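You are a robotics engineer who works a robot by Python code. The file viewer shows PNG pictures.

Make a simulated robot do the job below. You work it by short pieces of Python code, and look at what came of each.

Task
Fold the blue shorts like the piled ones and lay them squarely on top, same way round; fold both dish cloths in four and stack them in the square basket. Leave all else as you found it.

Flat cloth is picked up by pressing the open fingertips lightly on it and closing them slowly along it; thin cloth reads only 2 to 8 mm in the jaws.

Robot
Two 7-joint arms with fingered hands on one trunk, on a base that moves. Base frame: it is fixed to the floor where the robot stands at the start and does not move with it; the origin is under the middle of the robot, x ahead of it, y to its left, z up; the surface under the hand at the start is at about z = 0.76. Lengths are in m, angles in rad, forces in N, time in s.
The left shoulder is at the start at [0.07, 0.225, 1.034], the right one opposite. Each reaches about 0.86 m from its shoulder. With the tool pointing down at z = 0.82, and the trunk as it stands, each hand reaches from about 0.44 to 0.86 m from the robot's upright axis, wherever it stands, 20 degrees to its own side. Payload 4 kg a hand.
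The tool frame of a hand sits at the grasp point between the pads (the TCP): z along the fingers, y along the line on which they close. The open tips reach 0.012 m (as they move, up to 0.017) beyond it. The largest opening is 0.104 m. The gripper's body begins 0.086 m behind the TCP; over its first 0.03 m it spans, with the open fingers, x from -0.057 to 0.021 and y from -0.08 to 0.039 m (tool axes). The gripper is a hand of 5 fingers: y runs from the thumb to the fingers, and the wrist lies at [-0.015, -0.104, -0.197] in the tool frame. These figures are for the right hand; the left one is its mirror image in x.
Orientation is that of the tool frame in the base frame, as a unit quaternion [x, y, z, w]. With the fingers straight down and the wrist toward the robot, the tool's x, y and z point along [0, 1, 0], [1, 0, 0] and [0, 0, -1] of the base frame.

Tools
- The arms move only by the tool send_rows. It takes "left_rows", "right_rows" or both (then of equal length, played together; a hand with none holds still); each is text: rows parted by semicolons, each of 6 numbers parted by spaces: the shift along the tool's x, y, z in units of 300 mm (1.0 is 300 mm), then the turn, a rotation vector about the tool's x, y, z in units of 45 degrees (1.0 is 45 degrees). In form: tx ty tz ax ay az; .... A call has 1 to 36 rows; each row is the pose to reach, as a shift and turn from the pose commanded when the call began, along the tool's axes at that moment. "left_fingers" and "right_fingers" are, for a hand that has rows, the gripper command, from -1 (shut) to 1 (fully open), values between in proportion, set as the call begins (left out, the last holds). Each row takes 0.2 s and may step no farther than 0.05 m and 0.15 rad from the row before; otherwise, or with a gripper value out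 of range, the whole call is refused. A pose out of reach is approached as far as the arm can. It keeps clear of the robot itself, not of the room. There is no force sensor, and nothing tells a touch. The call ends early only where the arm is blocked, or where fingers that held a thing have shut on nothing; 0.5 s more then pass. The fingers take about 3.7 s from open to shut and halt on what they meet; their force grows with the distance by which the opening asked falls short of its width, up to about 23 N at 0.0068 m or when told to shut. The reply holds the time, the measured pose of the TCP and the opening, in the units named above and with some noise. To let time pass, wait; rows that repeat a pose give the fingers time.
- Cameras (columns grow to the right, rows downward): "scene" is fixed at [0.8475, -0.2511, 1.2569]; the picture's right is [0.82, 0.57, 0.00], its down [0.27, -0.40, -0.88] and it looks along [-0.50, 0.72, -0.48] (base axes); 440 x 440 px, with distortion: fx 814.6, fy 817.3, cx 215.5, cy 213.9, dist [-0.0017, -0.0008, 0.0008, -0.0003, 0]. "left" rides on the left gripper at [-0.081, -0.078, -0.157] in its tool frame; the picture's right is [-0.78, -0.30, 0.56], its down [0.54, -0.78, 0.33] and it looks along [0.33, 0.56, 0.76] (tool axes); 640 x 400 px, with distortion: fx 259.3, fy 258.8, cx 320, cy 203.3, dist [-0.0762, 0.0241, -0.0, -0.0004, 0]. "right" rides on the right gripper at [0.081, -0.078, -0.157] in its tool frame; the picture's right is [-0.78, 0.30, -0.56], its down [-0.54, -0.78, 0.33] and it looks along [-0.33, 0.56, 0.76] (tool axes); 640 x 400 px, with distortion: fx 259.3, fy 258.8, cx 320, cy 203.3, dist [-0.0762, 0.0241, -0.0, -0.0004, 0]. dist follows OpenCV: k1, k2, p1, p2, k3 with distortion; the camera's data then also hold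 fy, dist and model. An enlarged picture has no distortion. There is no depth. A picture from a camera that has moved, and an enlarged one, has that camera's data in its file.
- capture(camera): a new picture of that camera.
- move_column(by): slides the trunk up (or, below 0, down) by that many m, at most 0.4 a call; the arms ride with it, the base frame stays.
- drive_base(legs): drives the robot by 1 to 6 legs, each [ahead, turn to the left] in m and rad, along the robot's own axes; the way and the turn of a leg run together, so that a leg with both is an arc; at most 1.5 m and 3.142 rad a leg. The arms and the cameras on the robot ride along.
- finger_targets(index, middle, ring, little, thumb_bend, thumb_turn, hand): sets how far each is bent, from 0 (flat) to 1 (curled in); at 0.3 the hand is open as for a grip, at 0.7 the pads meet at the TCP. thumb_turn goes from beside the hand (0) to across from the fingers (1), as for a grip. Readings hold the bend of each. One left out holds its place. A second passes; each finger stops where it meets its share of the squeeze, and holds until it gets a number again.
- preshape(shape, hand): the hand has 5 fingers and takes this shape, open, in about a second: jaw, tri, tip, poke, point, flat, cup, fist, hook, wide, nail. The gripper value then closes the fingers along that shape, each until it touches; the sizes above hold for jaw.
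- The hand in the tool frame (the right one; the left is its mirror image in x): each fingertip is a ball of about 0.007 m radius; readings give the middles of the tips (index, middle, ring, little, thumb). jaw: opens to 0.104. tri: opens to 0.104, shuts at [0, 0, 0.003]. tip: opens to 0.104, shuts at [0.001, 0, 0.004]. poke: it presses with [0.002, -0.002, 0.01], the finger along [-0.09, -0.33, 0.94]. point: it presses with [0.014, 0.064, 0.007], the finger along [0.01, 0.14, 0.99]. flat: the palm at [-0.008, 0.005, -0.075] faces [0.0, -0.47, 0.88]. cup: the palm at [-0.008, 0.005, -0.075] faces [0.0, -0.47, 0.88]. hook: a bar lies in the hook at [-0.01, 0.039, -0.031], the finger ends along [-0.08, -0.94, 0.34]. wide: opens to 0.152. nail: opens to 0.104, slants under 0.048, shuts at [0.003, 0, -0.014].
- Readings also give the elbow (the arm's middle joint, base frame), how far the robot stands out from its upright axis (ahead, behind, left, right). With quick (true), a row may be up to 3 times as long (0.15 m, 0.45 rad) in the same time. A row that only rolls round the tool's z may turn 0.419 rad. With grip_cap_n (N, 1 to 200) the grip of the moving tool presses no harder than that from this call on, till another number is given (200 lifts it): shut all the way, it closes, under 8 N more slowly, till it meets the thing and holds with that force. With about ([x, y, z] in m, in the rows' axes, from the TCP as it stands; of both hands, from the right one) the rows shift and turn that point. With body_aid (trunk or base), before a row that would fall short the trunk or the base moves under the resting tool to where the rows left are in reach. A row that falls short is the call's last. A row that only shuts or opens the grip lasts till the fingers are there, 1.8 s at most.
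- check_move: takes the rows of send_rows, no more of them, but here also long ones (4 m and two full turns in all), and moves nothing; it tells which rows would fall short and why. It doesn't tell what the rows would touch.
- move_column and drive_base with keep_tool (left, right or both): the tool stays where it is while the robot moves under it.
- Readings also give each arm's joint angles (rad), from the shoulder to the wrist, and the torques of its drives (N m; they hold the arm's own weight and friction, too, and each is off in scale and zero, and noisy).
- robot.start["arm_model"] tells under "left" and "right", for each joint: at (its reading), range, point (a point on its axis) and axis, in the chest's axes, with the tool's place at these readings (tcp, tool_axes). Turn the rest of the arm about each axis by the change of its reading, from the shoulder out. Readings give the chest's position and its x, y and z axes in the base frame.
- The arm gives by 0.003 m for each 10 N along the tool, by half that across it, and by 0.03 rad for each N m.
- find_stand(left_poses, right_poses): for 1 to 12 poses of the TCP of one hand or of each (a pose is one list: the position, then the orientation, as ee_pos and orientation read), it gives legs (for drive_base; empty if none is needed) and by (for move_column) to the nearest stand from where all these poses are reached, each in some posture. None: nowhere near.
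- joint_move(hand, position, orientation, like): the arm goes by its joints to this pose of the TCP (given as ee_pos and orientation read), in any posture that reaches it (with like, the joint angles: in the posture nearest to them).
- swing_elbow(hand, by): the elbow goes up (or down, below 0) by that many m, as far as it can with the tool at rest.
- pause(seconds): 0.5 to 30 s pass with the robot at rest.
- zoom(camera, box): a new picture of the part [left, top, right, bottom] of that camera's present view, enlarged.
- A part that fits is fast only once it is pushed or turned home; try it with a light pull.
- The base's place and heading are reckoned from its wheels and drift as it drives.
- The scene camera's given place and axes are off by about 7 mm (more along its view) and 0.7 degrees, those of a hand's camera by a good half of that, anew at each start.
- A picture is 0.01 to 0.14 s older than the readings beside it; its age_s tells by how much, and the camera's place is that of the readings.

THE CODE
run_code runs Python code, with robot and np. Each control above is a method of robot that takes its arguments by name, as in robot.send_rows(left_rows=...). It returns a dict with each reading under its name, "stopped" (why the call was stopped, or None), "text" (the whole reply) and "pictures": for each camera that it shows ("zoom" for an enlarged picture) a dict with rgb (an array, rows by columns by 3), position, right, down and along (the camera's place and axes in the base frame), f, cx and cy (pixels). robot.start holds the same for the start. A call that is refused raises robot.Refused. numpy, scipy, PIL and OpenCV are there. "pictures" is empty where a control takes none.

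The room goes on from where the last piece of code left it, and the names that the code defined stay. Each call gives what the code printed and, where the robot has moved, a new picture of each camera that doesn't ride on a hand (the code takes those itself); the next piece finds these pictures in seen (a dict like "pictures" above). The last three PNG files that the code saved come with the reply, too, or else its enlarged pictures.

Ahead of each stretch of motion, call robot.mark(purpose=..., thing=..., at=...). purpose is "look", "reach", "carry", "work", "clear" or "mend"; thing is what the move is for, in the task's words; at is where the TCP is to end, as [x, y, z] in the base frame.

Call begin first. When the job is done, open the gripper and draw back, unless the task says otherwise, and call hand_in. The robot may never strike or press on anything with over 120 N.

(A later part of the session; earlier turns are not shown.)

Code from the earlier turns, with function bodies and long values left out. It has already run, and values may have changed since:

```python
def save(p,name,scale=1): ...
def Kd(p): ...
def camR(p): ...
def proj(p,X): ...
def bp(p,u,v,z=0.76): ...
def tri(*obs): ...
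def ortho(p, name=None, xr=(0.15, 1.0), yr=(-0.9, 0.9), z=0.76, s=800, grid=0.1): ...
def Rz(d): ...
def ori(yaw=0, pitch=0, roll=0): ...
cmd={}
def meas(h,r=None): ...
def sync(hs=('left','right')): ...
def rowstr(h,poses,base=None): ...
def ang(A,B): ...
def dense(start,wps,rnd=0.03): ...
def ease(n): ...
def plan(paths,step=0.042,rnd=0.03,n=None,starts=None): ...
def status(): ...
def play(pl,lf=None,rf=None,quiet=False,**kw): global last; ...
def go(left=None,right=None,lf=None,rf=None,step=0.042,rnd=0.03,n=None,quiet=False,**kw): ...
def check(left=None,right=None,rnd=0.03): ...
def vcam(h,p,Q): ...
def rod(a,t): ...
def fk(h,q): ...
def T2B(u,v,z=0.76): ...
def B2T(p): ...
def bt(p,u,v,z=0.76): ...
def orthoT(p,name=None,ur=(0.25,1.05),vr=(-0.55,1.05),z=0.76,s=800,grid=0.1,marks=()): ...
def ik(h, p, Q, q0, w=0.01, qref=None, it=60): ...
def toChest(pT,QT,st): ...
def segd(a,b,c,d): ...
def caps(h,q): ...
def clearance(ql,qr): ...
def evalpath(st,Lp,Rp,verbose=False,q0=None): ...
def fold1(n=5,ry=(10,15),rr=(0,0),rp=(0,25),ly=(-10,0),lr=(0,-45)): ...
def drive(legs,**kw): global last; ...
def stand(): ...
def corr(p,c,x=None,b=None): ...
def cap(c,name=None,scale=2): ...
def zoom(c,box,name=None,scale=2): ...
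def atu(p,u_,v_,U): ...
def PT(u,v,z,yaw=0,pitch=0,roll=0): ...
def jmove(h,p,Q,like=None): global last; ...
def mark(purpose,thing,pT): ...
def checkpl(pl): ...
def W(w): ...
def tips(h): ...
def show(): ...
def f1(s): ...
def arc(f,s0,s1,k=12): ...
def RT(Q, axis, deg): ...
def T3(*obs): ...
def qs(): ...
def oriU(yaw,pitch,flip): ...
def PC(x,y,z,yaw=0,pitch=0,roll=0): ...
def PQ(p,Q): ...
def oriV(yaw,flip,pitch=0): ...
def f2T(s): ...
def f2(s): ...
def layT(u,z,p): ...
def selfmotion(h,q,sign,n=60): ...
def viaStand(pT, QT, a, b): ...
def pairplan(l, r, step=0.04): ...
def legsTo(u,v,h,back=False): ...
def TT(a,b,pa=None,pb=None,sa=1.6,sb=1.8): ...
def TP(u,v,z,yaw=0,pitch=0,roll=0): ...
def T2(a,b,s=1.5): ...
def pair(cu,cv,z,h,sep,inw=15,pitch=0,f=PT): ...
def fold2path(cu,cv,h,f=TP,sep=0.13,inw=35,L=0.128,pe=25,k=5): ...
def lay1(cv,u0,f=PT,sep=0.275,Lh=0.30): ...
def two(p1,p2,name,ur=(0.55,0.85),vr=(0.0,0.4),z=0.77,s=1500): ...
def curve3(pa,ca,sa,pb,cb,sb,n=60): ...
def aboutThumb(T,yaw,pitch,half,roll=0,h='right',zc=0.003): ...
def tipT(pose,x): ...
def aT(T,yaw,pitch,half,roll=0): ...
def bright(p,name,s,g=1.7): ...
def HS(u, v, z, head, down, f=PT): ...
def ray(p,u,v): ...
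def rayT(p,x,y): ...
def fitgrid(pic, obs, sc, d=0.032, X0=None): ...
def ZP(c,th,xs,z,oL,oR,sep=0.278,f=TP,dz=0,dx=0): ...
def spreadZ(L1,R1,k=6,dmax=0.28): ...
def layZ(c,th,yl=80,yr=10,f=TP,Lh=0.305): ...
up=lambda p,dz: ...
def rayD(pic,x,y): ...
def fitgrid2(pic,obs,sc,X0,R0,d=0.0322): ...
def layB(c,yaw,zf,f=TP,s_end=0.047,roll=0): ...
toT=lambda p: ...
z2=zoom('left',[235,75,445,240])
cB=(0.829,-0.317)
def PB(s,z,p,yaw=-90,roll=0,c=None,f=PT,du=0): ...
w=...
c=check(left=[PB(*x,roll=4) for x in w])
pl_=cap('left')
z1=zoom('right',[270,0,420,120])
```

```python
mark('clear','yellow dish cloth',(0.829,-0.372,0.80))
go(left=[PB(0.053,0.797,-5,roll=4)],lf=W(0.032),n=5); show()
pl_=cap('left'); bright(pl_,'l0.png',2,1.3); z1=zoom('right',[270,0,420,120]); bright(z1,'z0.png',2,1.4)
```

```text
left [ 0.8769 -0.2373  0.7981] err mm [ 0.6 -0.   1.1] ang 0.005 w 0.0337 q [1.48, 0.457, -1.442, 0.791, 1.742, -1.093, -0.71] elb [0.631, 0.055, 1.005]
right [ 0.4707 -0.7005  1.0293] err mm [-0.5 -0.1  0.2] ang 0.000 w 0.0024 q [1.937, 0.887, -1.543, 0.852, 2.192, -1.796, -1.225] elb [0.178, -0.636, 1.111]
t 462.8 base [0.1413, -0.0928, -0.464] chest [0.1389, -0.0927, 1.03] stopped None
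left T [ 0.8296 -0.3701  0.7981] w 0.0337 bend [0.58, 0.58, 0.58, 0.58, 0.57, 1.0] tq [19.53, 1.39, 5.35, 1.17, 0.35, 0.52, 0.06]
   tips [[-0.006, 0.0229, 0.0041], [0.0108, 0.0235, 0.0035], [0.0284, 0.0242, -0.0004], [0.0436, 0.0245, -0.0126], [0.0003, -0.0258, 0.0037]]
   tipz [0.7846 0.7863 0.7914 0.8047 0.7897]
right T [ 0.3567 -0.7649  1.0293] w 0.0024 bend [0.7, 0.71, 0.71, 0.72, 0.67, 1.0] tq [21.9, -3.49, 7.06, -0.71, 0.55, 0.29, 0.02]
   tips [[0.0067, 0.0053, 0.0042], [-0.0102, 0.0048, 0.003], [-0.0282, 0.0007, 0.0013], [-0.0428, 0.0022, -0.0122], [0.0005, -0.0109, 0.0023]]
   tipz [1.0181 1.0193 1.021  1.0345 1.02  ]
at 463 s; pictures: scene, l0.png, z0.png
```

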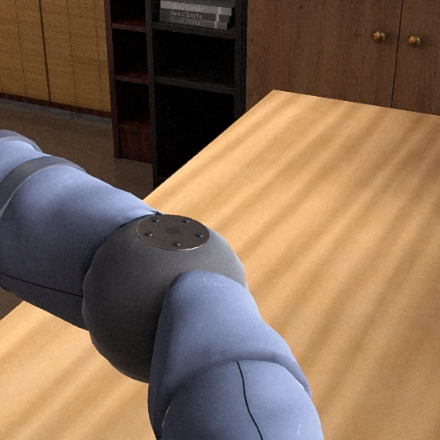

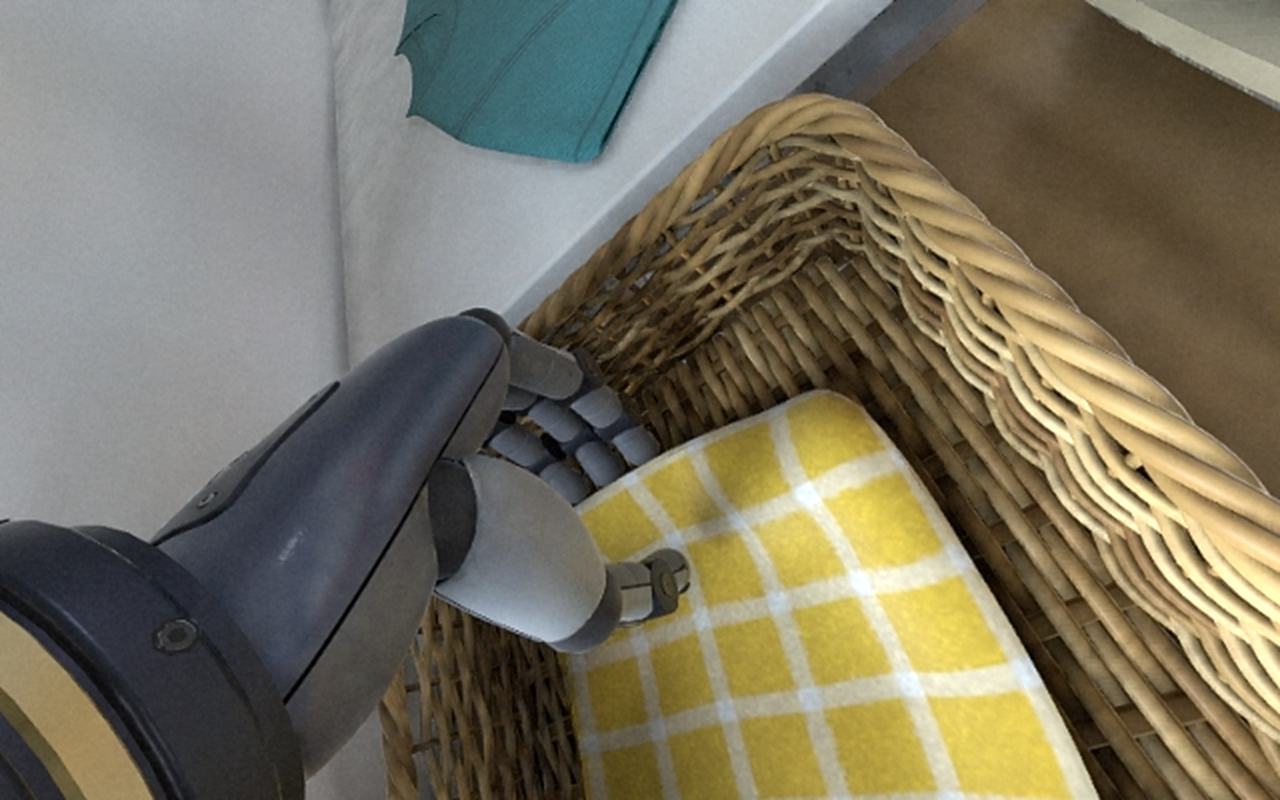

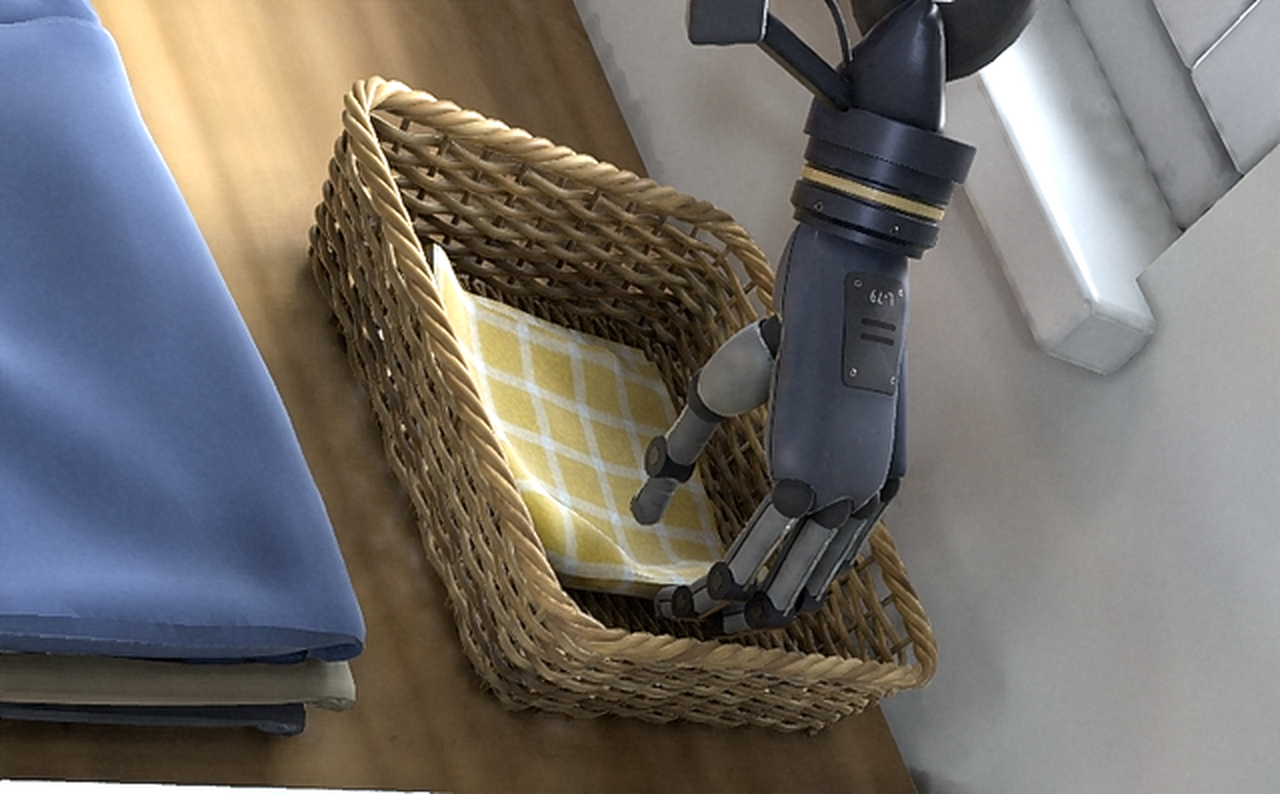

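```python
Lw=[PB(0.063,0.807,20,roll=4),PB(0.066,0.835,20,roll=4),PB(0.04,0.89,12,roll=3),PB(-0.07,0.935,0,roll=0,du=-0.03)]
c=check(left=Lw,rnd=0.01)
if 'every row is in reach' in c['text']:
    mark('clear','yellow dish cloth',(0.80,-0.25,0.935))
    go(left=Lw[:2],step=0.014,rnd=0.006,quiet=True); go(left=Lw[2:],step=0.04)
    pl_=cap('left'); bright(pl_,'l0.png',2,1.3); z1=zoom('right',[270,0,420,120]); bright(z1,'z0.png',2,1.4)
    orthoT(pl_,'o.png',(0.68,0.98),(-0.47,-0.17),0.775,2400,0.05)
```

```text
every row is in reach
left fingertips at the last pose, as now bent (base frame): [[0.825, -0.144, 0.931], [0.841, -0.142, 0.932], [0.858, -0.14, 0.935], [0.873, -0.139, 0.947], [0.823, -0.096, 0.932]]
left [ 0.8275 -0.1205  0.9355] err mm [-0.1 -0.1  0.5] ang 0.003 w 0.0337 q [1.634, 0.881, -1.333, 1.258, 1.862, -1.307, -0.571] elb [0.6111, 0.193, 1.047]
right [ 0.4708 -0.7006  1.0293] err mm [-0.4 -0.2  0.2] ang 0.000 w 0.0024 q [1.939, 0.885, -1.543, 0.848, 2.192, -1.799, -1.225] elb [0.178, -0.636, 1.11]
t 468.3 base [0.1413, -0.0928, -0.464] chest [0.139, -0.0928, 1.0286] stopped None
at 468 s; pictures: scene, l0.png, z0.png, o.png
```

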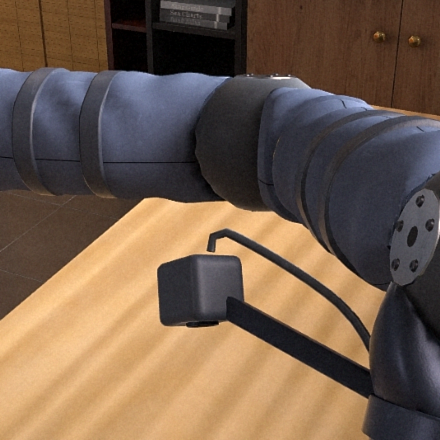

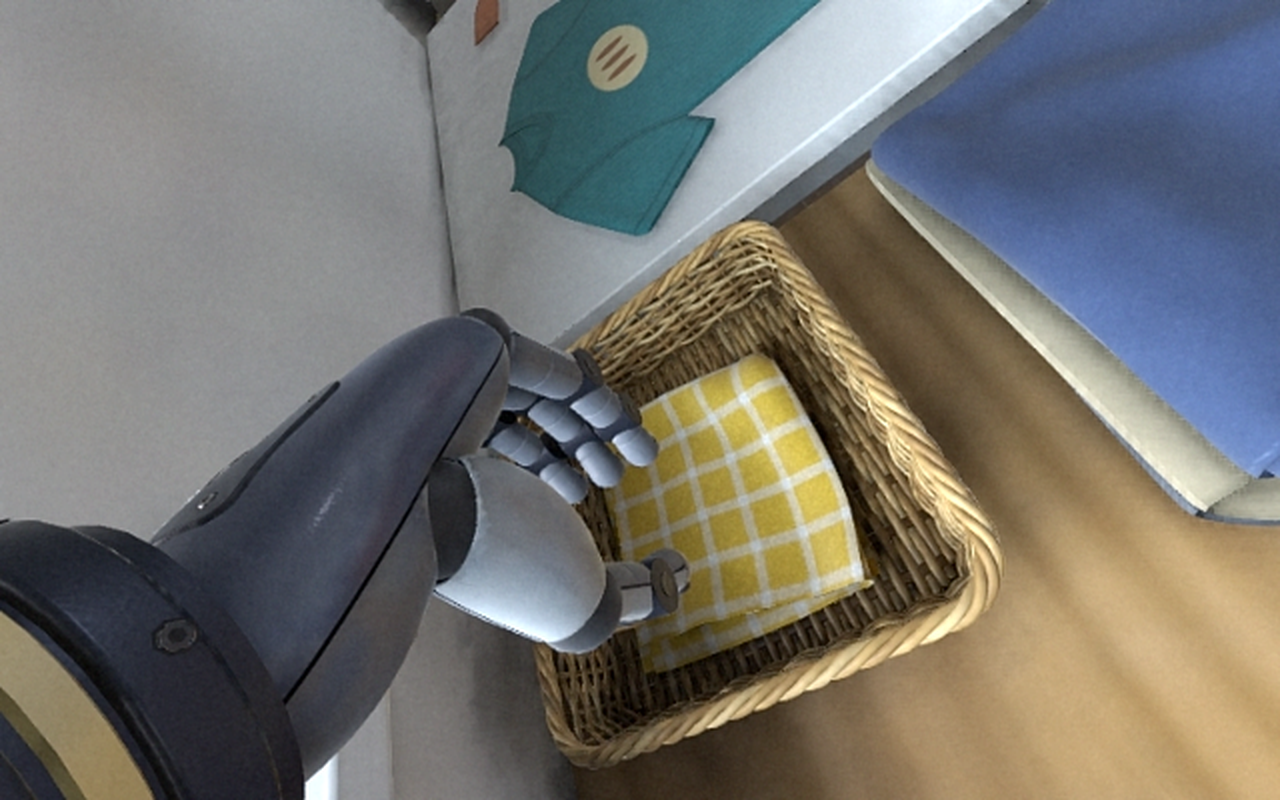

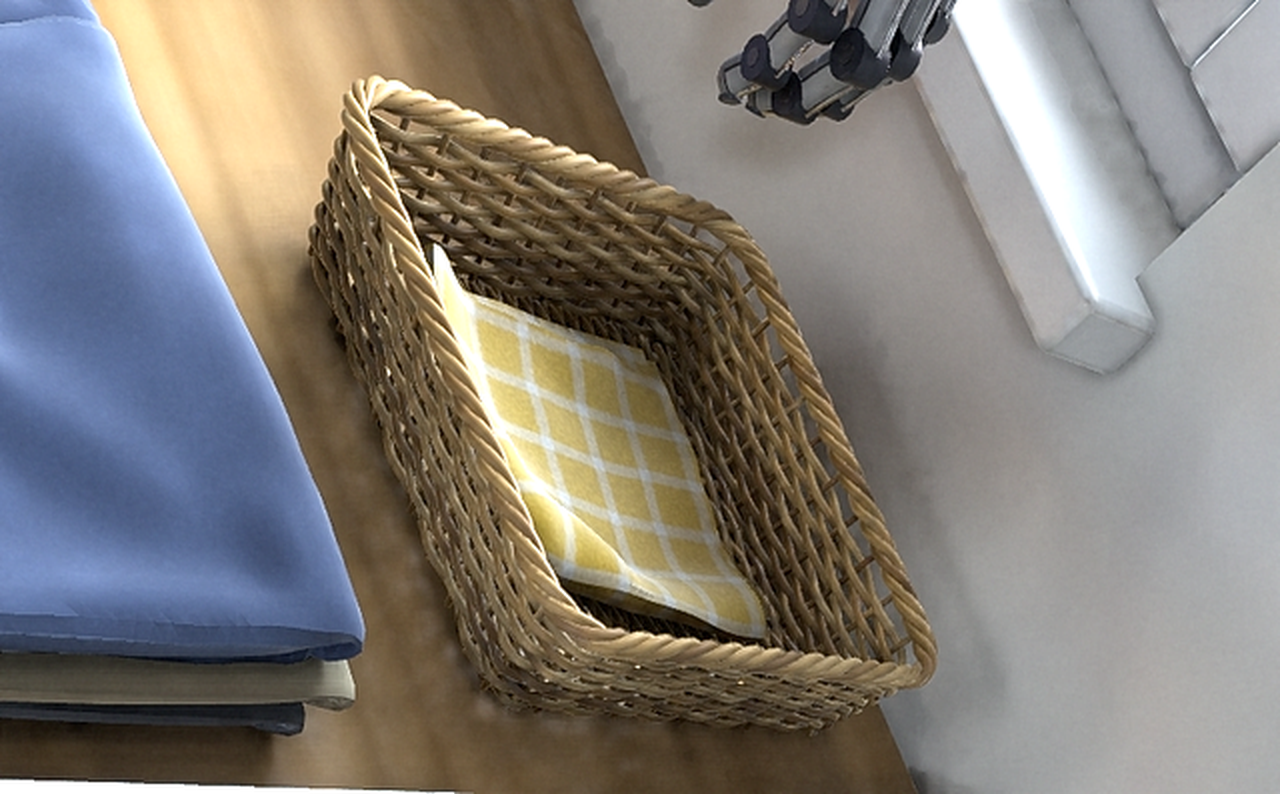

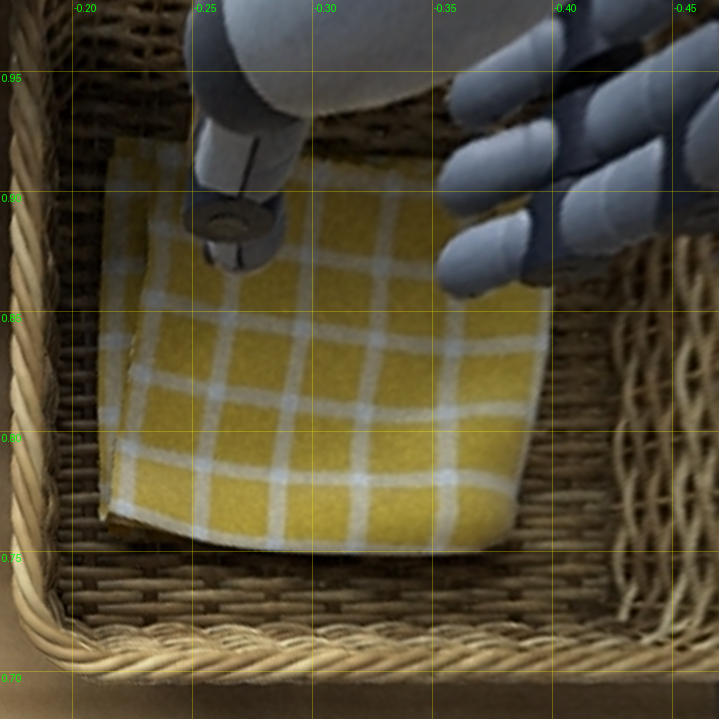

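```python
z2=zoom('left',[290,165,470,350]); bright(z2,'z1.png',2,1.5)
print('near-left corner',T3((pl_,872/2,582/2),(z1,436/2,245/2)))
B2=(0.147,-0.130,10,-0.004)
cR=(0.833,-0.31)
wR=[(-0.215,0.965,-8),(-0.165,0.94,-12),(-0.11,0.915,-15),(-0.06,0.885,-20),(-0.02,0.858,-20),(0.02,0.838,-20),(0.042,0.82,-18),(0.05,0.81,-15)]
for rl in (0,-5):
    print(evalpath(B2,[TP(0.72,-0.06,0.97,-80)]*len(wR),[PB(*x,yaw=88,roll=rl,c=cR,f=TP) for x in wR],True,qs()))
```

```text
near-left corner (array([ 0.7618, -0.2104,  0.7883]), np.float64(0.0001))
[ 1.65  0.25 -1.24  1.14  1.89 -1.4  -0.64] [ 1.85  0.65 -1.7   0.15  2.07 -1.9  -1.74] 0.000 0.012 clr 0.330 0.295
[ 1.65  0.25 -1.23  1.14  1.88 -1.41 -0.64] [ 1.83  0.73 -1.68  0.51  2.05 -1.76 -1.51] 0.000 0.000 clr 0.330 0.295
[ 1.65  0.25 -1.23  1.14  1.88 -1.41 -0.64] [ 1.78  0.75 -1.63  0.75  1.99 -1.65 -1.32] 0.000 0.000 clr 0.280 0.295
[ 1.65  0.25 -1.23  1.14  1.88 -1.41 -0.64] [ 1.72  0.69 -1.61  0.86  1.89 -1.58 -1.17] 0.000 0.000 clr 0.228 0.295
[ 1.65  0.25 -1.23  1.14  1.88 -1.41 -0.64] [ 1.65  0.65 -1.55  0.9   1.84 -1.53 -1.1 ] 0.000 0.000 clr 0.194 0.295
[ 1.65  0.25 -1.23  1.14  1.88 -1.41 -0.64] [ 1.59  0.58 -1.51  0.9   1.79 -1.49 -1.04] 0.000 0.000 clr 0.164 0.295
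[ 1.65  0.25 -1.23  1.14  1.88 -1.41 -0.64] [ 1.54  0.55 -1.45  0.9   1.77 -1.46 -1.03] 0.000 0.000 clr 0.153 0.295
[ 1.65  0.25 -1.23  1.14  1.88 -1.41 -0.64] [ 1.49  0.55 -1.39  0.9   1.76 -1.44 -1.04] 0.000 0.000 clr 0.154 0.295
[0.012 0.153 0.295 0.149]
[ 1.65  0.25 -1.24  1.14  1.89 -1.4  -0.64] [ 1.87  0.75 -1.66  0.33  2.06 -1.81 -1.69] 0.000 0.001 clr 0.330 0.295
[ 1.65  0.25 -1.23  1.14  1.88 -1.41 -0.64] [ 1.82  0.85 -1.61  0.73  2.   -1.66 -1.44] 0.000 0.000 clr 0.330 0.295
[ 1.65  0.25 -1.23  1.14  1.88 -1.41 -0.64] [ 1.75  0.83 -1.56  0.91  1.92 -1.57 -1.27] 0.000 0.000 clr 0.278 0.295
[ 1.65  0.25 -1.23  1.14  1.88 -1.41 -0.64] [ 1.7   0.77 -1.55  1.01  1.82 -1.51 -1.12] 0.000 0.000 clr 0.225 0.295
[ 1.65  0.25 -1.23  1.14  1.88 -1.41 -0.64] [ 1.63  0.71 -1.5   1.05  1.76 -1.46 -1.04] 0.000 0.000 clr 0.191 0.295
[ 1.65  0.25 -1.23  1.14  1.88 -1.41 -0.64] [ 1.57  0.64 -1.47  1.05  1.72 -1.42 -0.98] 0.000 0.000 clr 0.160 0.295
[ 1.65  0.25 -1.23  1.14  1.88 -1.41 -0.64] [ 1.52  0.62 -1.42  1.04  1.69 -1.39 -0.97] 0.000 0.000 clr 0.149 0.295
[ 1.65  0.25 -1.23  1.14  1.88 -1.41 -0.64] [ 1.47  0.62 -1.36  1.04  1.69 -1.37 -0.98] 0.000 0.000 clr 0.150 0.295
[0.001 0.149 0.295 0.331]
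at 468 s; pictures: z1.png
```

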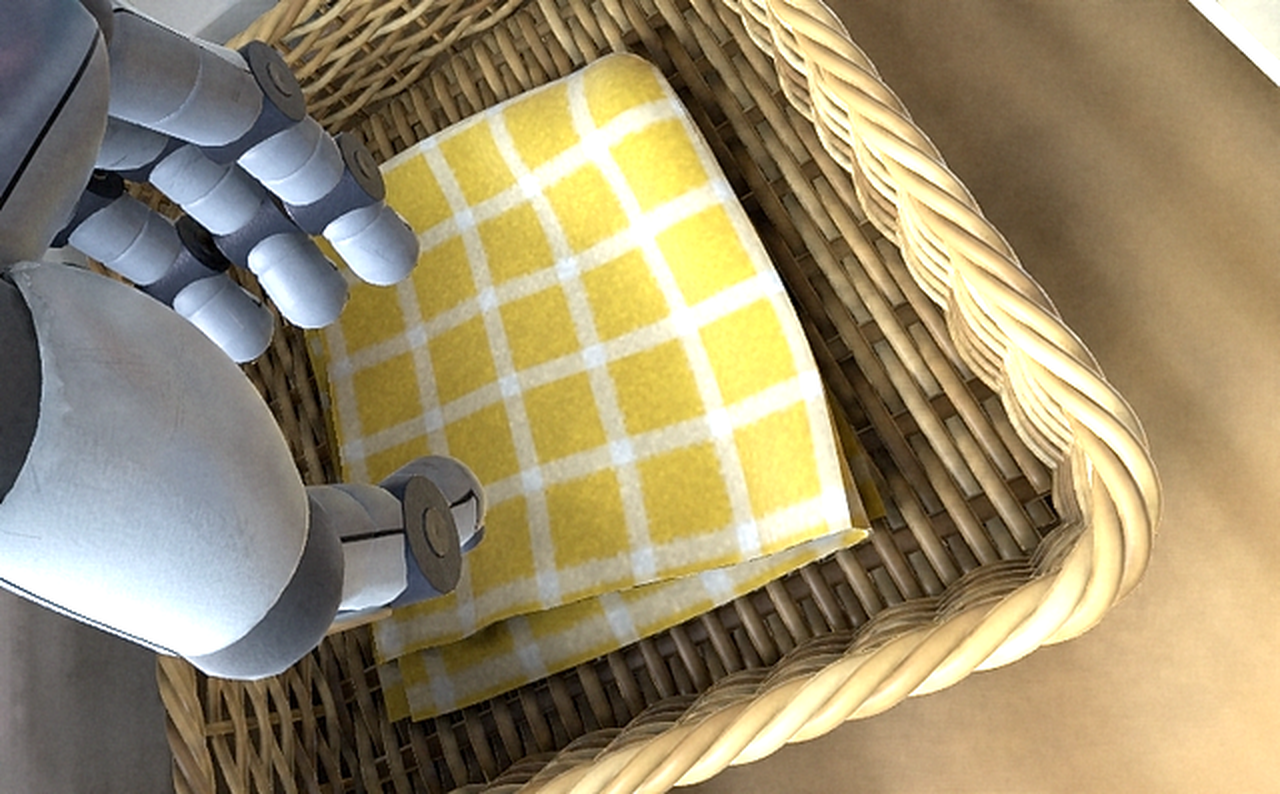

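```python
st=stand()
Rc=viaStand(*TP(0.79,-0.53,1.0,88,-8,-5),st,B2); print(np.round(Rc[0],3))
Lw=[PT(0.72,-0.07,0.97,-80)]
c=check(left=Lw,right=[PQ(*Rc)])
if 'every row is in reach' in c['text']:
    mark('carry','red dish cloth',(0.79,-0.53,1.0))
    go(left=Lw,right=[PQ(*Rc)],step=0.04,quiet=True)
    drive([[0.03,0],[0,np.radians(10-st[2])]],keep_tool='left'); show()
    pl_=cap('left'); bright(pl_,'l0.png',2,1.3); pr=cap('right'); bright(pr,'r0.png',2,1.3)
    two(pl_,pr,'o.png',(0.64,1.02),(-0.52,-0.13),0.822,1800)
```

```text
[ 0.289 -0.852  1.   ]
every row is in reach
left fingertips at the last pose, as now bent (base frame): [[0.723, 0.018, 0.966], [0.739, 0.024, 0.967], [0.756, 0.028, 0.97], [0.77, 0.032, 0.982], [0.713, 0.065, 0.967]]
right fingertips at the last pose, as now bent (base frame): [[0.414, -0.789, 0.995], [0.427, -0.8, 0.998], [0.439, -0.814, 1.002], [0.451, -0.821, 1.016], [0.408, -0.806, 1.0]]
left [0.7228 0.0369 0.9706] err mm [0. 0. 0.] ang 0.000 w 0.0337 q [1.686, 0.244, -1.306, 1.141, 1.939, -1.361, -0.639] elb [0.448, 0.289, 1.073]
right [ 0.8586 -0.4094  1.0005] err mm [0. 0. 0.] ang 0.000 w 0.0024 q [1.937, 0.92, -1.581, 0.642, 2.011, -1.838, -1.517] elb [0.571, -0.472, 1.108]
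t 478.5 base [0.1622, -0.1037, 0.319] chest [0.1648, -0.105, 1.0307] stopped None
stand (np.float64(0.1466), np.float64(-0.1292), np.float64(9.38), np.float64(-0.0028))
left T [ 0.7198 -0.0754  0.9706] w 0.0337 bend [0.58, 0.58, 0.58, 0.58, 0.57, 1.0] tq [17.66, 1.2, 6.52, 0.21, 0.41, 0.55, 0.14]
   tips [[-0.006, 0.0229, 0.0041], [0.0108, 0.0235, 0.0035], [0.0284, 0.0242, -0.0004], [0.0436, 0.0245, -0.0126], [0.0003, -0.0258, 0.0037]]
   tipz [0.9595 0.9601 0.964  0.9762 0.9599]
right T [ 0.7849 -0.5373  1.0005] w 0.0024 bend [0.7, 0.71, 0.71, 0.72, 0.67, 1.0] tq [21.19, -4.33, 5.17, -0.17, 0.44, 0.16, 0.08]
   tips [[0.0067, 0.0053, 0.0042], [-0.0102, 0.0048, 0.003], [-0.0282, 0.0007, 0.0013], [-0.0428, 0.0022, -0.0122], [0.0005, -0.0109, 0.0023]]
   tipz [0.9881 0.9908 0.9946 1.009  0.9927]
at 480 s; pictures: scene, l0.png, r0.png, o.png
```

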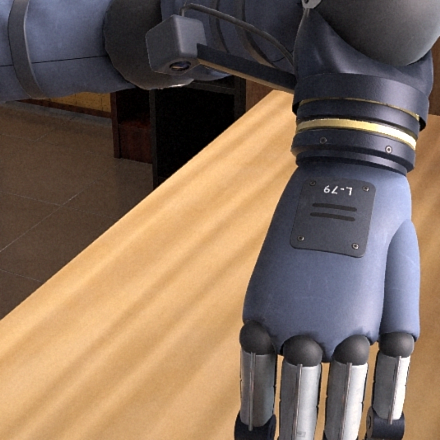

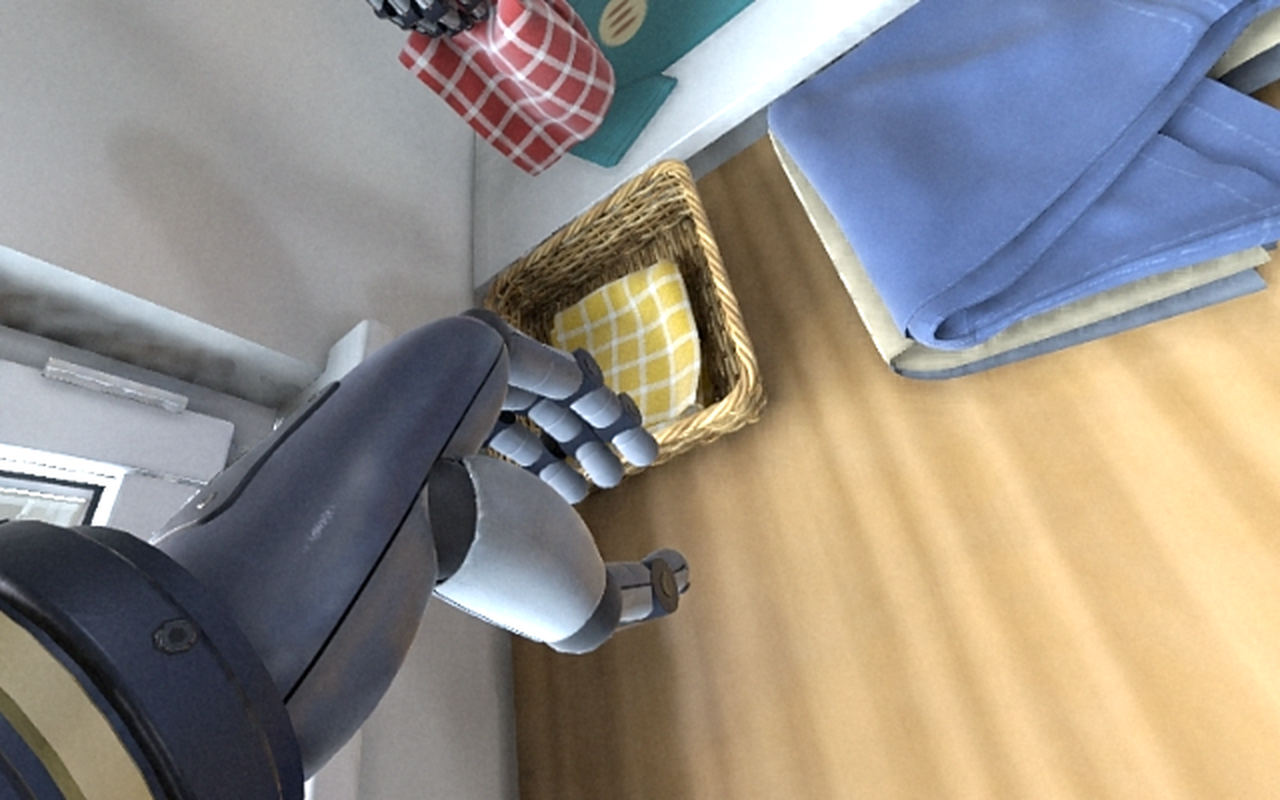

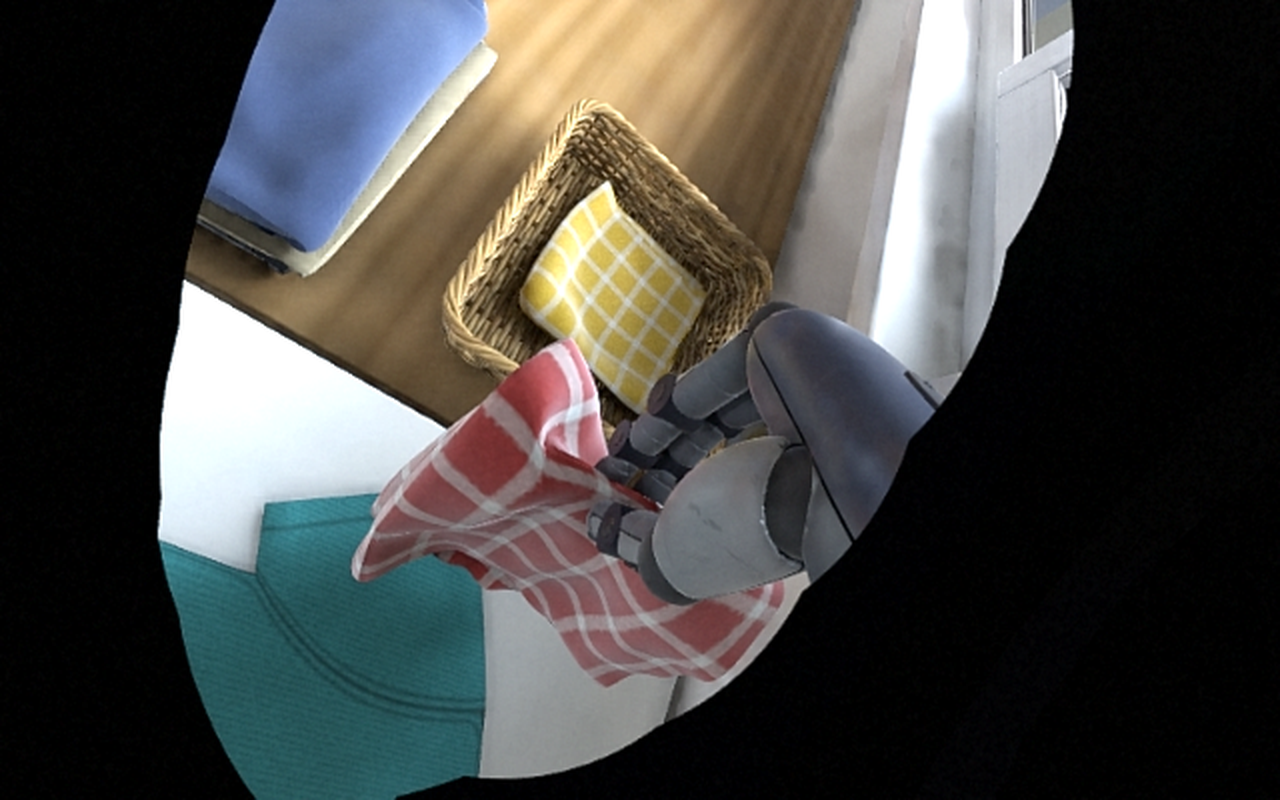

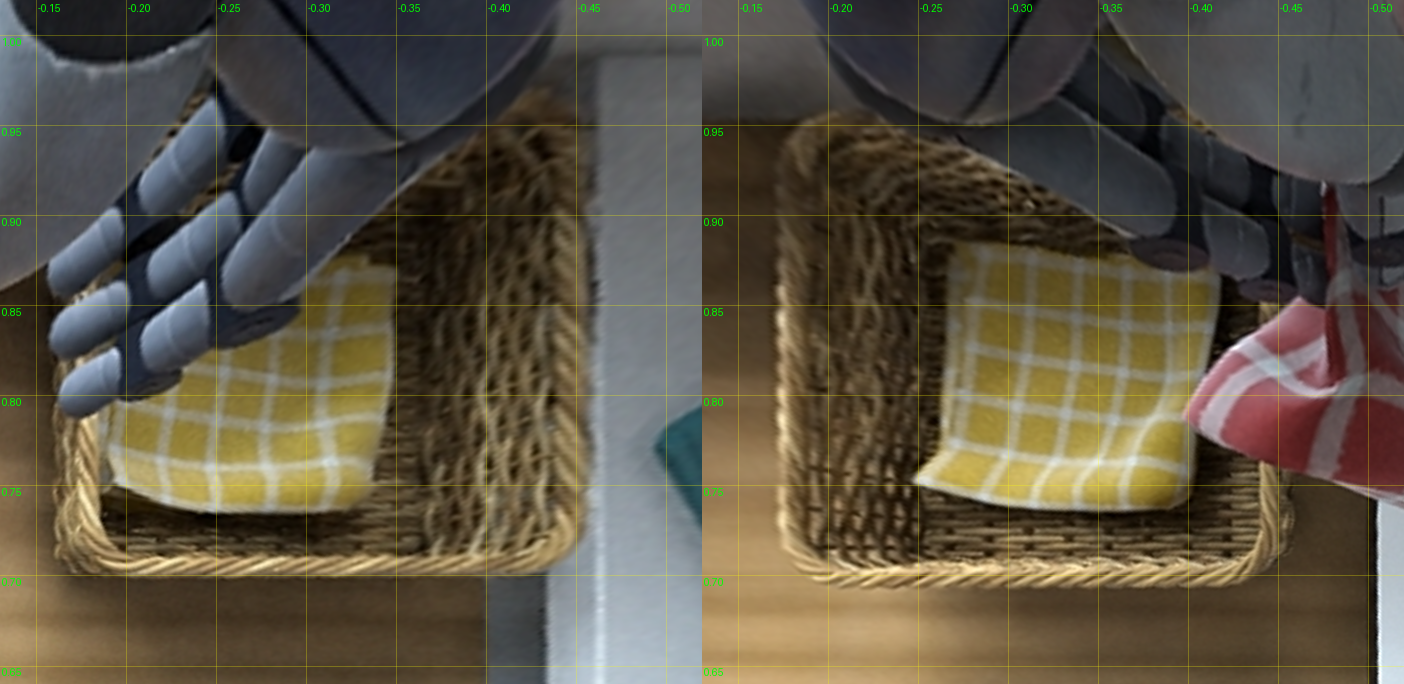

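```python
print('lowest corner',T3((pl_,535/2,175/2),(pr,607/2,686/2)))
wR=[(0.812,-0.495,0.958,-10),(0.825,-0.46,0.94,-12),(0.829,-0.415,0.914,-15),(0.829,-0.37,0.884,-20),(0.829,-0.325,0.858,-20),(0.829,-0.29,0.84,-20),(0.829,-0.263,0.823,-15),(0.829,-0.253,0.809,-10)]
RW=[PT(u,v,z,87,p,-5) for u,v,z,p in wR]
c=check(right=RW)
if 'every row is in reach' in c['text']:
    mark('carry','red dish cloth',(0.829,-0.253,0.809))
    go(right=RW[:5],step=0.022)
    pl_=cap('left'); pr=cap('right'); bright(pr,'r0.png',2,1.2); z2=zoom('left',[225,40,415,240]); bright(z2,'z1.png',2,1.4)
```

```text
lowest corner (array([ 0.9106, -0.6131,  0.8128]), np.float64(0.0184))
every row is in reach
right fingertips at the last pose, as now bent (base frame): [[0.851, -0.118, 0.804], [0.868, -0.117, 0.807], [0.886, -0.119, 0.811], [0.9, -0.114, 0.825], [0.859, -0.134, 0.809]]
left [0.7229 0.0367 0.9704] err mm [ 0.1 -0.2 -0.2] ang 0.002 w 0.0337 q [1.686, 0.244, -1.306, 1.141, 1.939, -1.361, -0.639] elb [0.448, 0.289, 1.073]
right [ 0.8692 -0.1934  0.8585] err mm [-0.1 -0.6  0.5] ang 0.003 w 0.0024 q [1.714, 0.696, -1.681, 1.058, 1.881, -1.375, -1.03] elb [0.613, -0.402, 1.066]
t 484.8 base [0.1622, -0.1037, 0.319] chest [0.1648, -0.1052, 1.0306] stopped None
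at 485 s; pictures: scene, r0.png, z1.png
```

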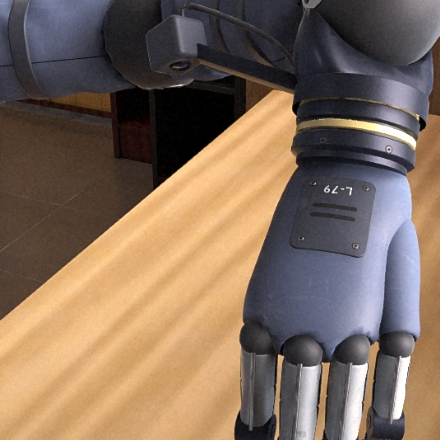

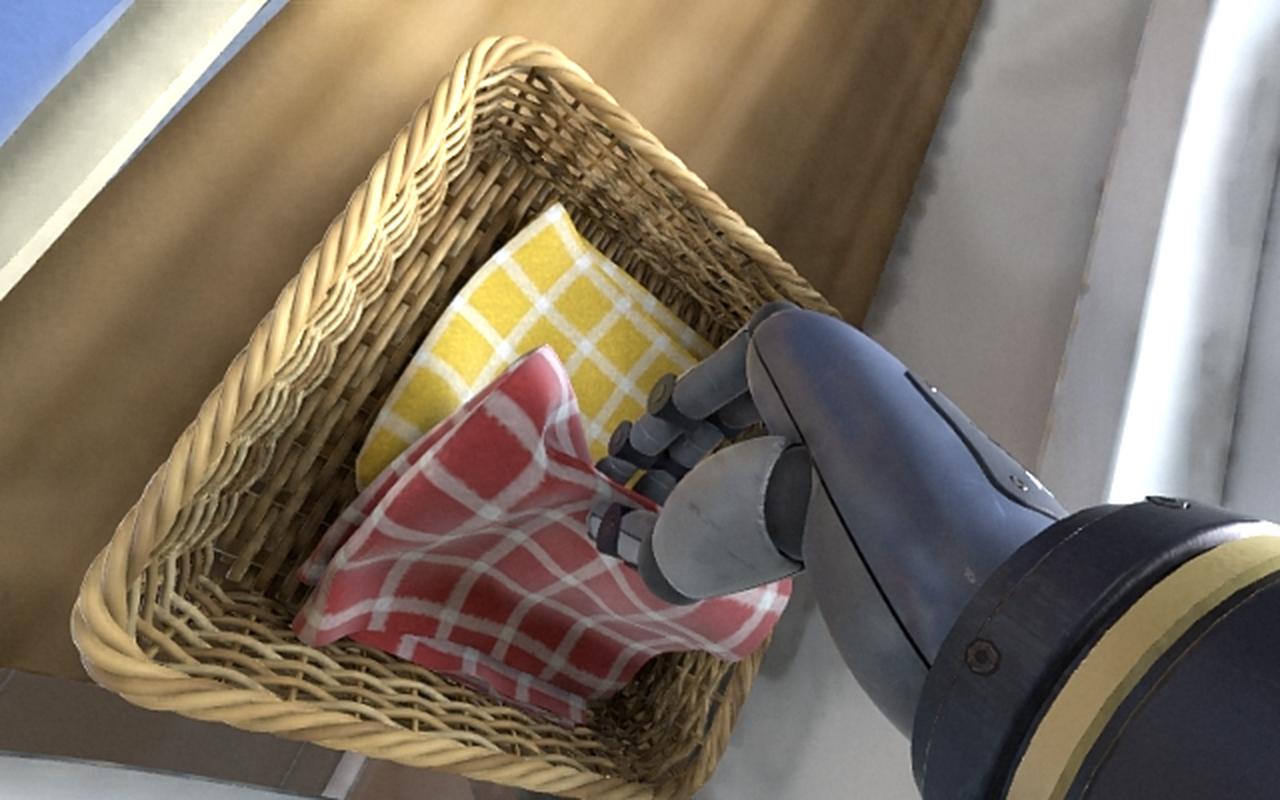

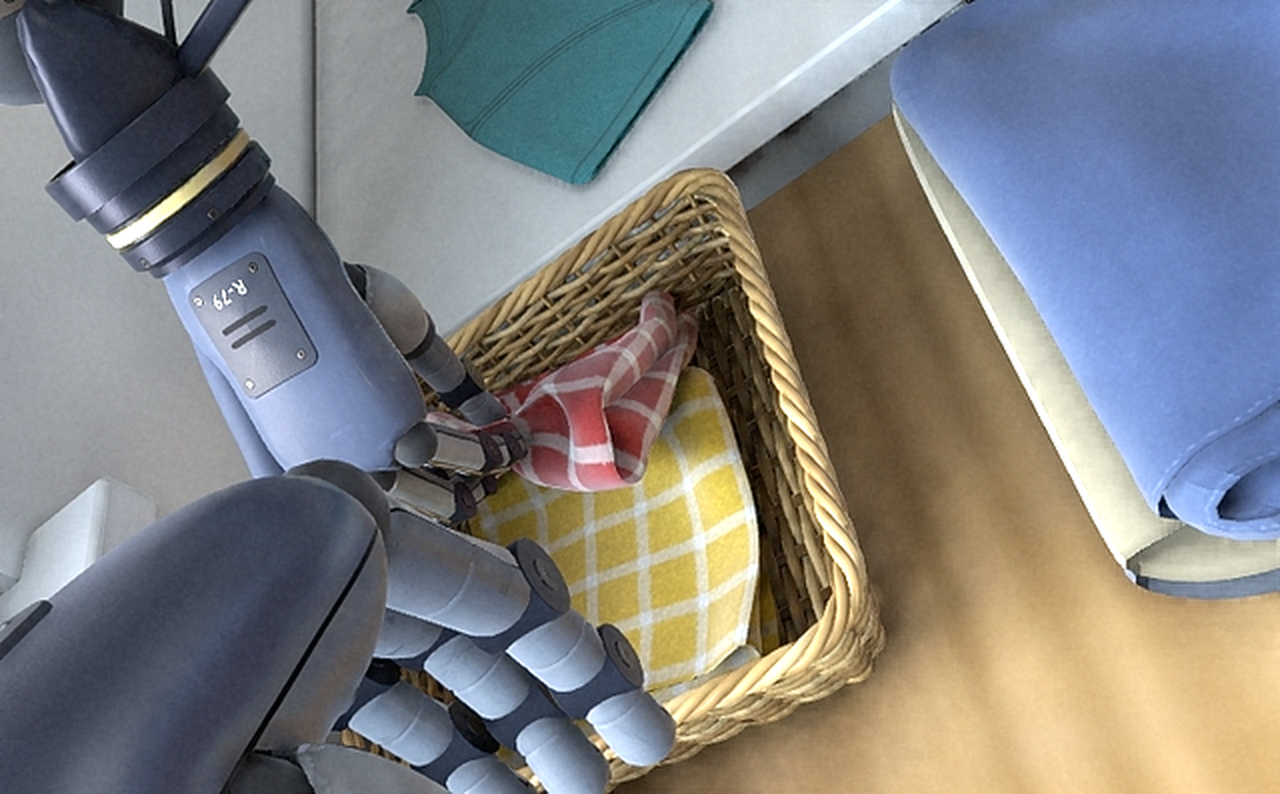

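```python
go(right=RW[5:],step=0.018); show()
pl_=cap('left'); pr=cap('right'); bright(pr,'r0.png',2,1.2); z2=zoom('left',[225,40,415,240]); bright(z2,'z1.png',2,1.4)
orthoT(pr,'o.png',(0.68,0.98),(-0.47,-0.17),0.785,2400,0.05)
```

```text
left [0.7229 0.0367 0.9704] err mm [ 0.1 -0.2 -0.2] ang 0.002 w 0.0337 q [1.686, 0.244, -1.306, 1.141, 1.939, -1.361, -0.639] elb [0.448, 0.289, 1.073]
right [ 0.8588 -0.1227  0.8099] err mm [ 0.6 -1.   0.9] ang 0.006 w 0.0024 q [1.569, 0.646, -1.593, 1.072, 1.925, -1.211, -1.016] elb [0.62, -0.385, 1.03]
t 486.6 base [0.1622, -0.1037, 0.319] chest [0.1648, -0.1051, 1.0306] stopped None
left T [ 0.7199 -0.0756  0.9704] w 0.0337 bend [0.58, 0.58, 0.58, 0.58, 0.57, 1.0] tq [18.17, 0.91, 6.14, 0.35, 0.39, 0.51, 0.04]
   tips [[-0.006, 0.0229, 0.0041], [0.0108, 0.0235, 0.0035], [0.0284, 0.0242, -0.0004], [0.0436, 0.0245, -0.0126], [0.0003, -0.0258, 0.0037]]
   tipz [0.9593 0.9599 0.9638 0.976  0.9597]
right T [ 0.8295 -0.2541  0.8099] w 0.0024 bend [0.7, 0.71, 0.71, 0.72, 0.67, 1.0] tq [26.05, -0.95, 8.19, -0.63, 0.5, 0.54, 0.01]
   tips [[0.0067, 0.0053, 0.0042], [-0.0102, 0.0048, 0.003], [-0.0282, 0.0007, 0.0013], [-0.0428, 0.0022, -0.0122], [0.0005, -0.0109, 0.0023]]
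   tipz [0.7973 0.8    0.8039 0.8181 0.8025]
at 487 s; pictures: scene, r0.png, z1.png, o.png
```

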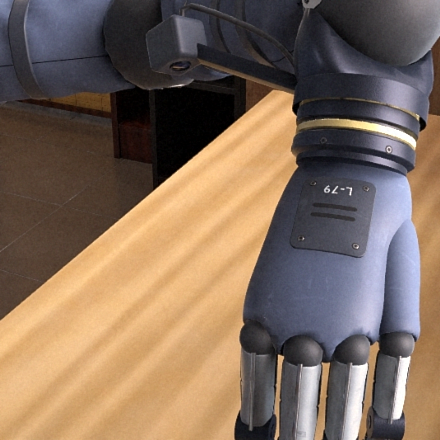

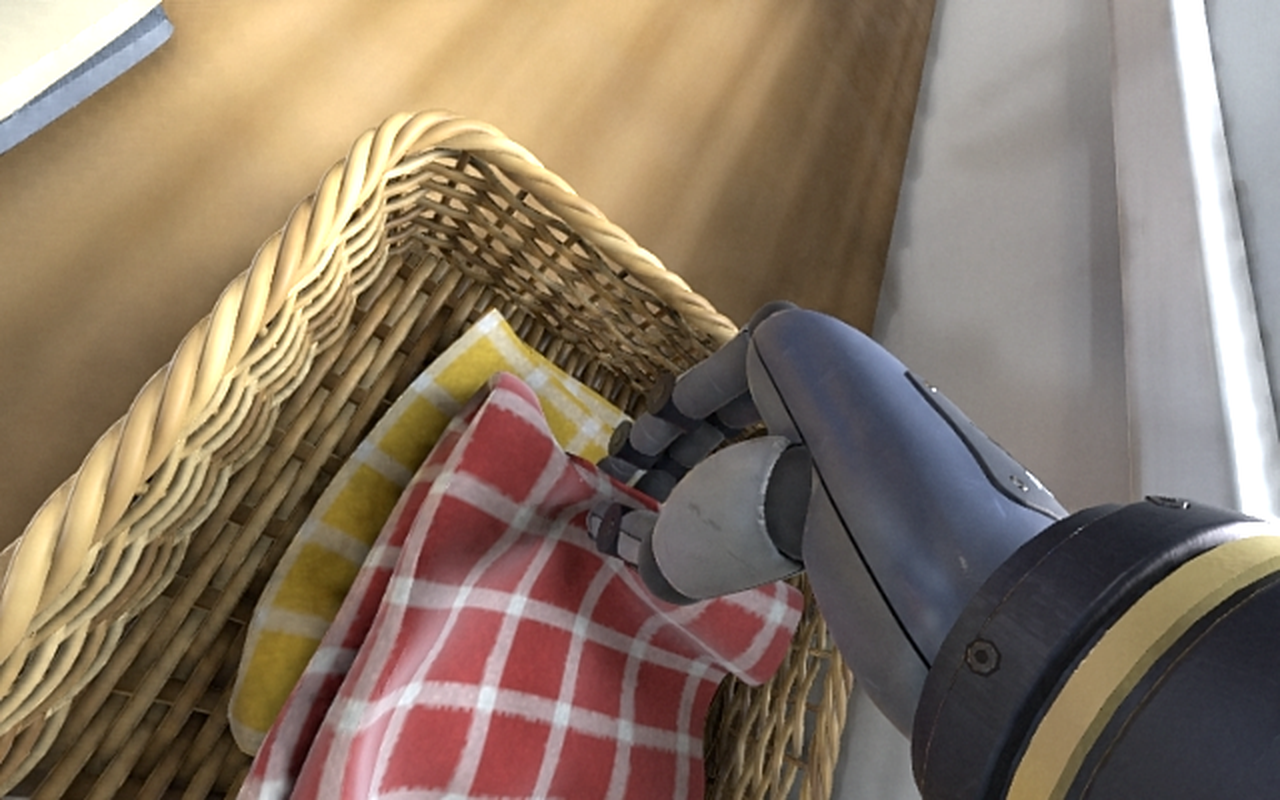

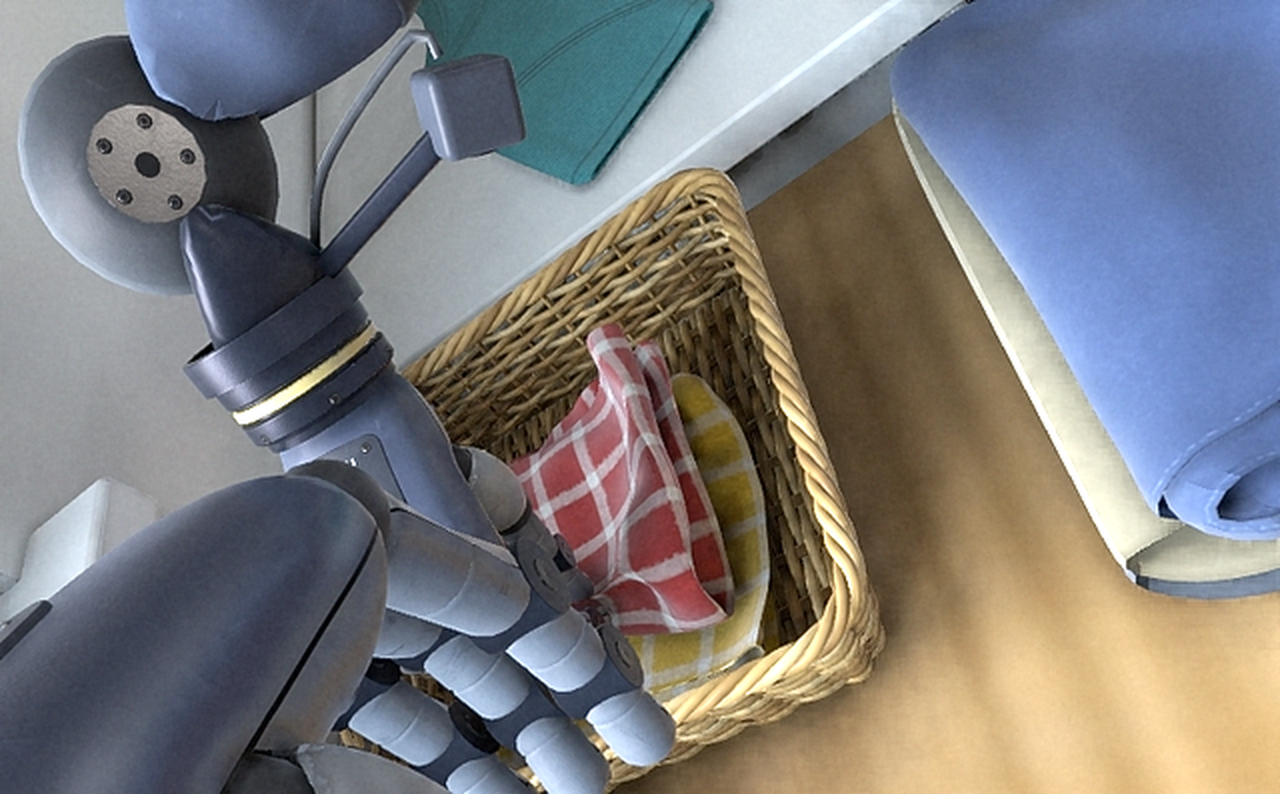

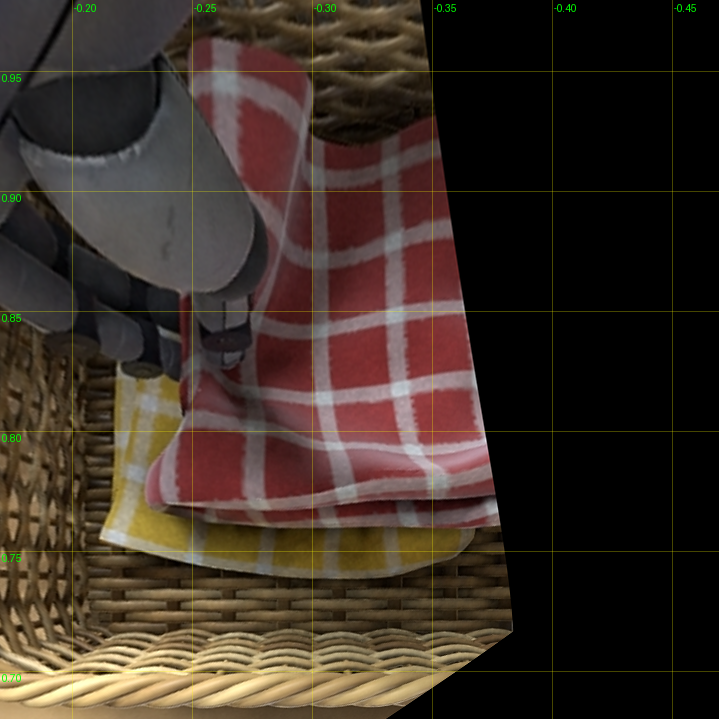

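```python
go(right=[PT(0.822,-0.245,0.807,87,0,-3)],n=3,quiet=True)
mark('clear','red dish cloth',(0.822,-0.247,0.808))
go(right=[PT(0.822,-0.247,0.808,87,10,-3)],rf=W(0.03),n=5); show()
pl_=cap('left'); pr=cap('right'); bright(pr,'r0.png',2,1.2); z2=zoom('left',[225,40,415,240]); bright(z2,'z1.png',2,1.4)
```

```text
left [0.7229 0.0368 0.9703] err mm [ 0.1 -0.1 -0.3] ang 0.002 w 0.0337 q [1.684, 0.244, -1.306, 1.141, 1.939, -1.361, -0.639] elb [0.448, 0.289, 1.073]
right [ 0.8508 -0.1179  0.8091] err mm [ 0.5 -1.   1.1] ang 0.003 w 0.0289 q [1.415, 0.747, -1.421, 1.059, 2.189, -1.154, -1.243] elb [0.607, -0.418, 0.994]
t 489.0 base [0.1622, -0.1037, 0.319] chest [0.1648, -0.1051, 1.0307] stopped None
left T [ 0.7199 -0.0755  0.9703] w 0.0337 bend [0.58, 0.58, 0.58, 0.58, 0.57, 1.0] tq [18.12, 0.7, 5.94, 0.08, 0.43, 0.47, 0.1]
   tips [[-0.006, 0.0229, 0.0041], [0.0108, 0.0235, 0.0035], [0.0284, 0.0242, -0.0004], [0.0436, 0.0245, -0.0126], [0.0003, -0.0258, 0.0037]]
   tipz [0.9592 0.9598 0.9637 0.9759 0.9596]
right T [ 0.8223 -0.2481  0.8091] w 0.0289 bend [0.58, 0.58, 0.59, 0.58, 0.59, 1.0] tq [25.49, 0.49, 7.94, 0.15, 0.67, 0.47, 0.11]
   tips [[0.0055, 0.0225, 0.0043], [-0.011, 0.0217, 0.0045], [-0.0271, 0.0214, 0.0002], [-0.0419, 0.0253, -0.012], [0.0001, -0.0236, 0.0033]]
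   tipz [0.8014 0.8019 0.8069 0.8204 0.7948]
at 489 s; pictures: scene, r0.png, z1.png
```

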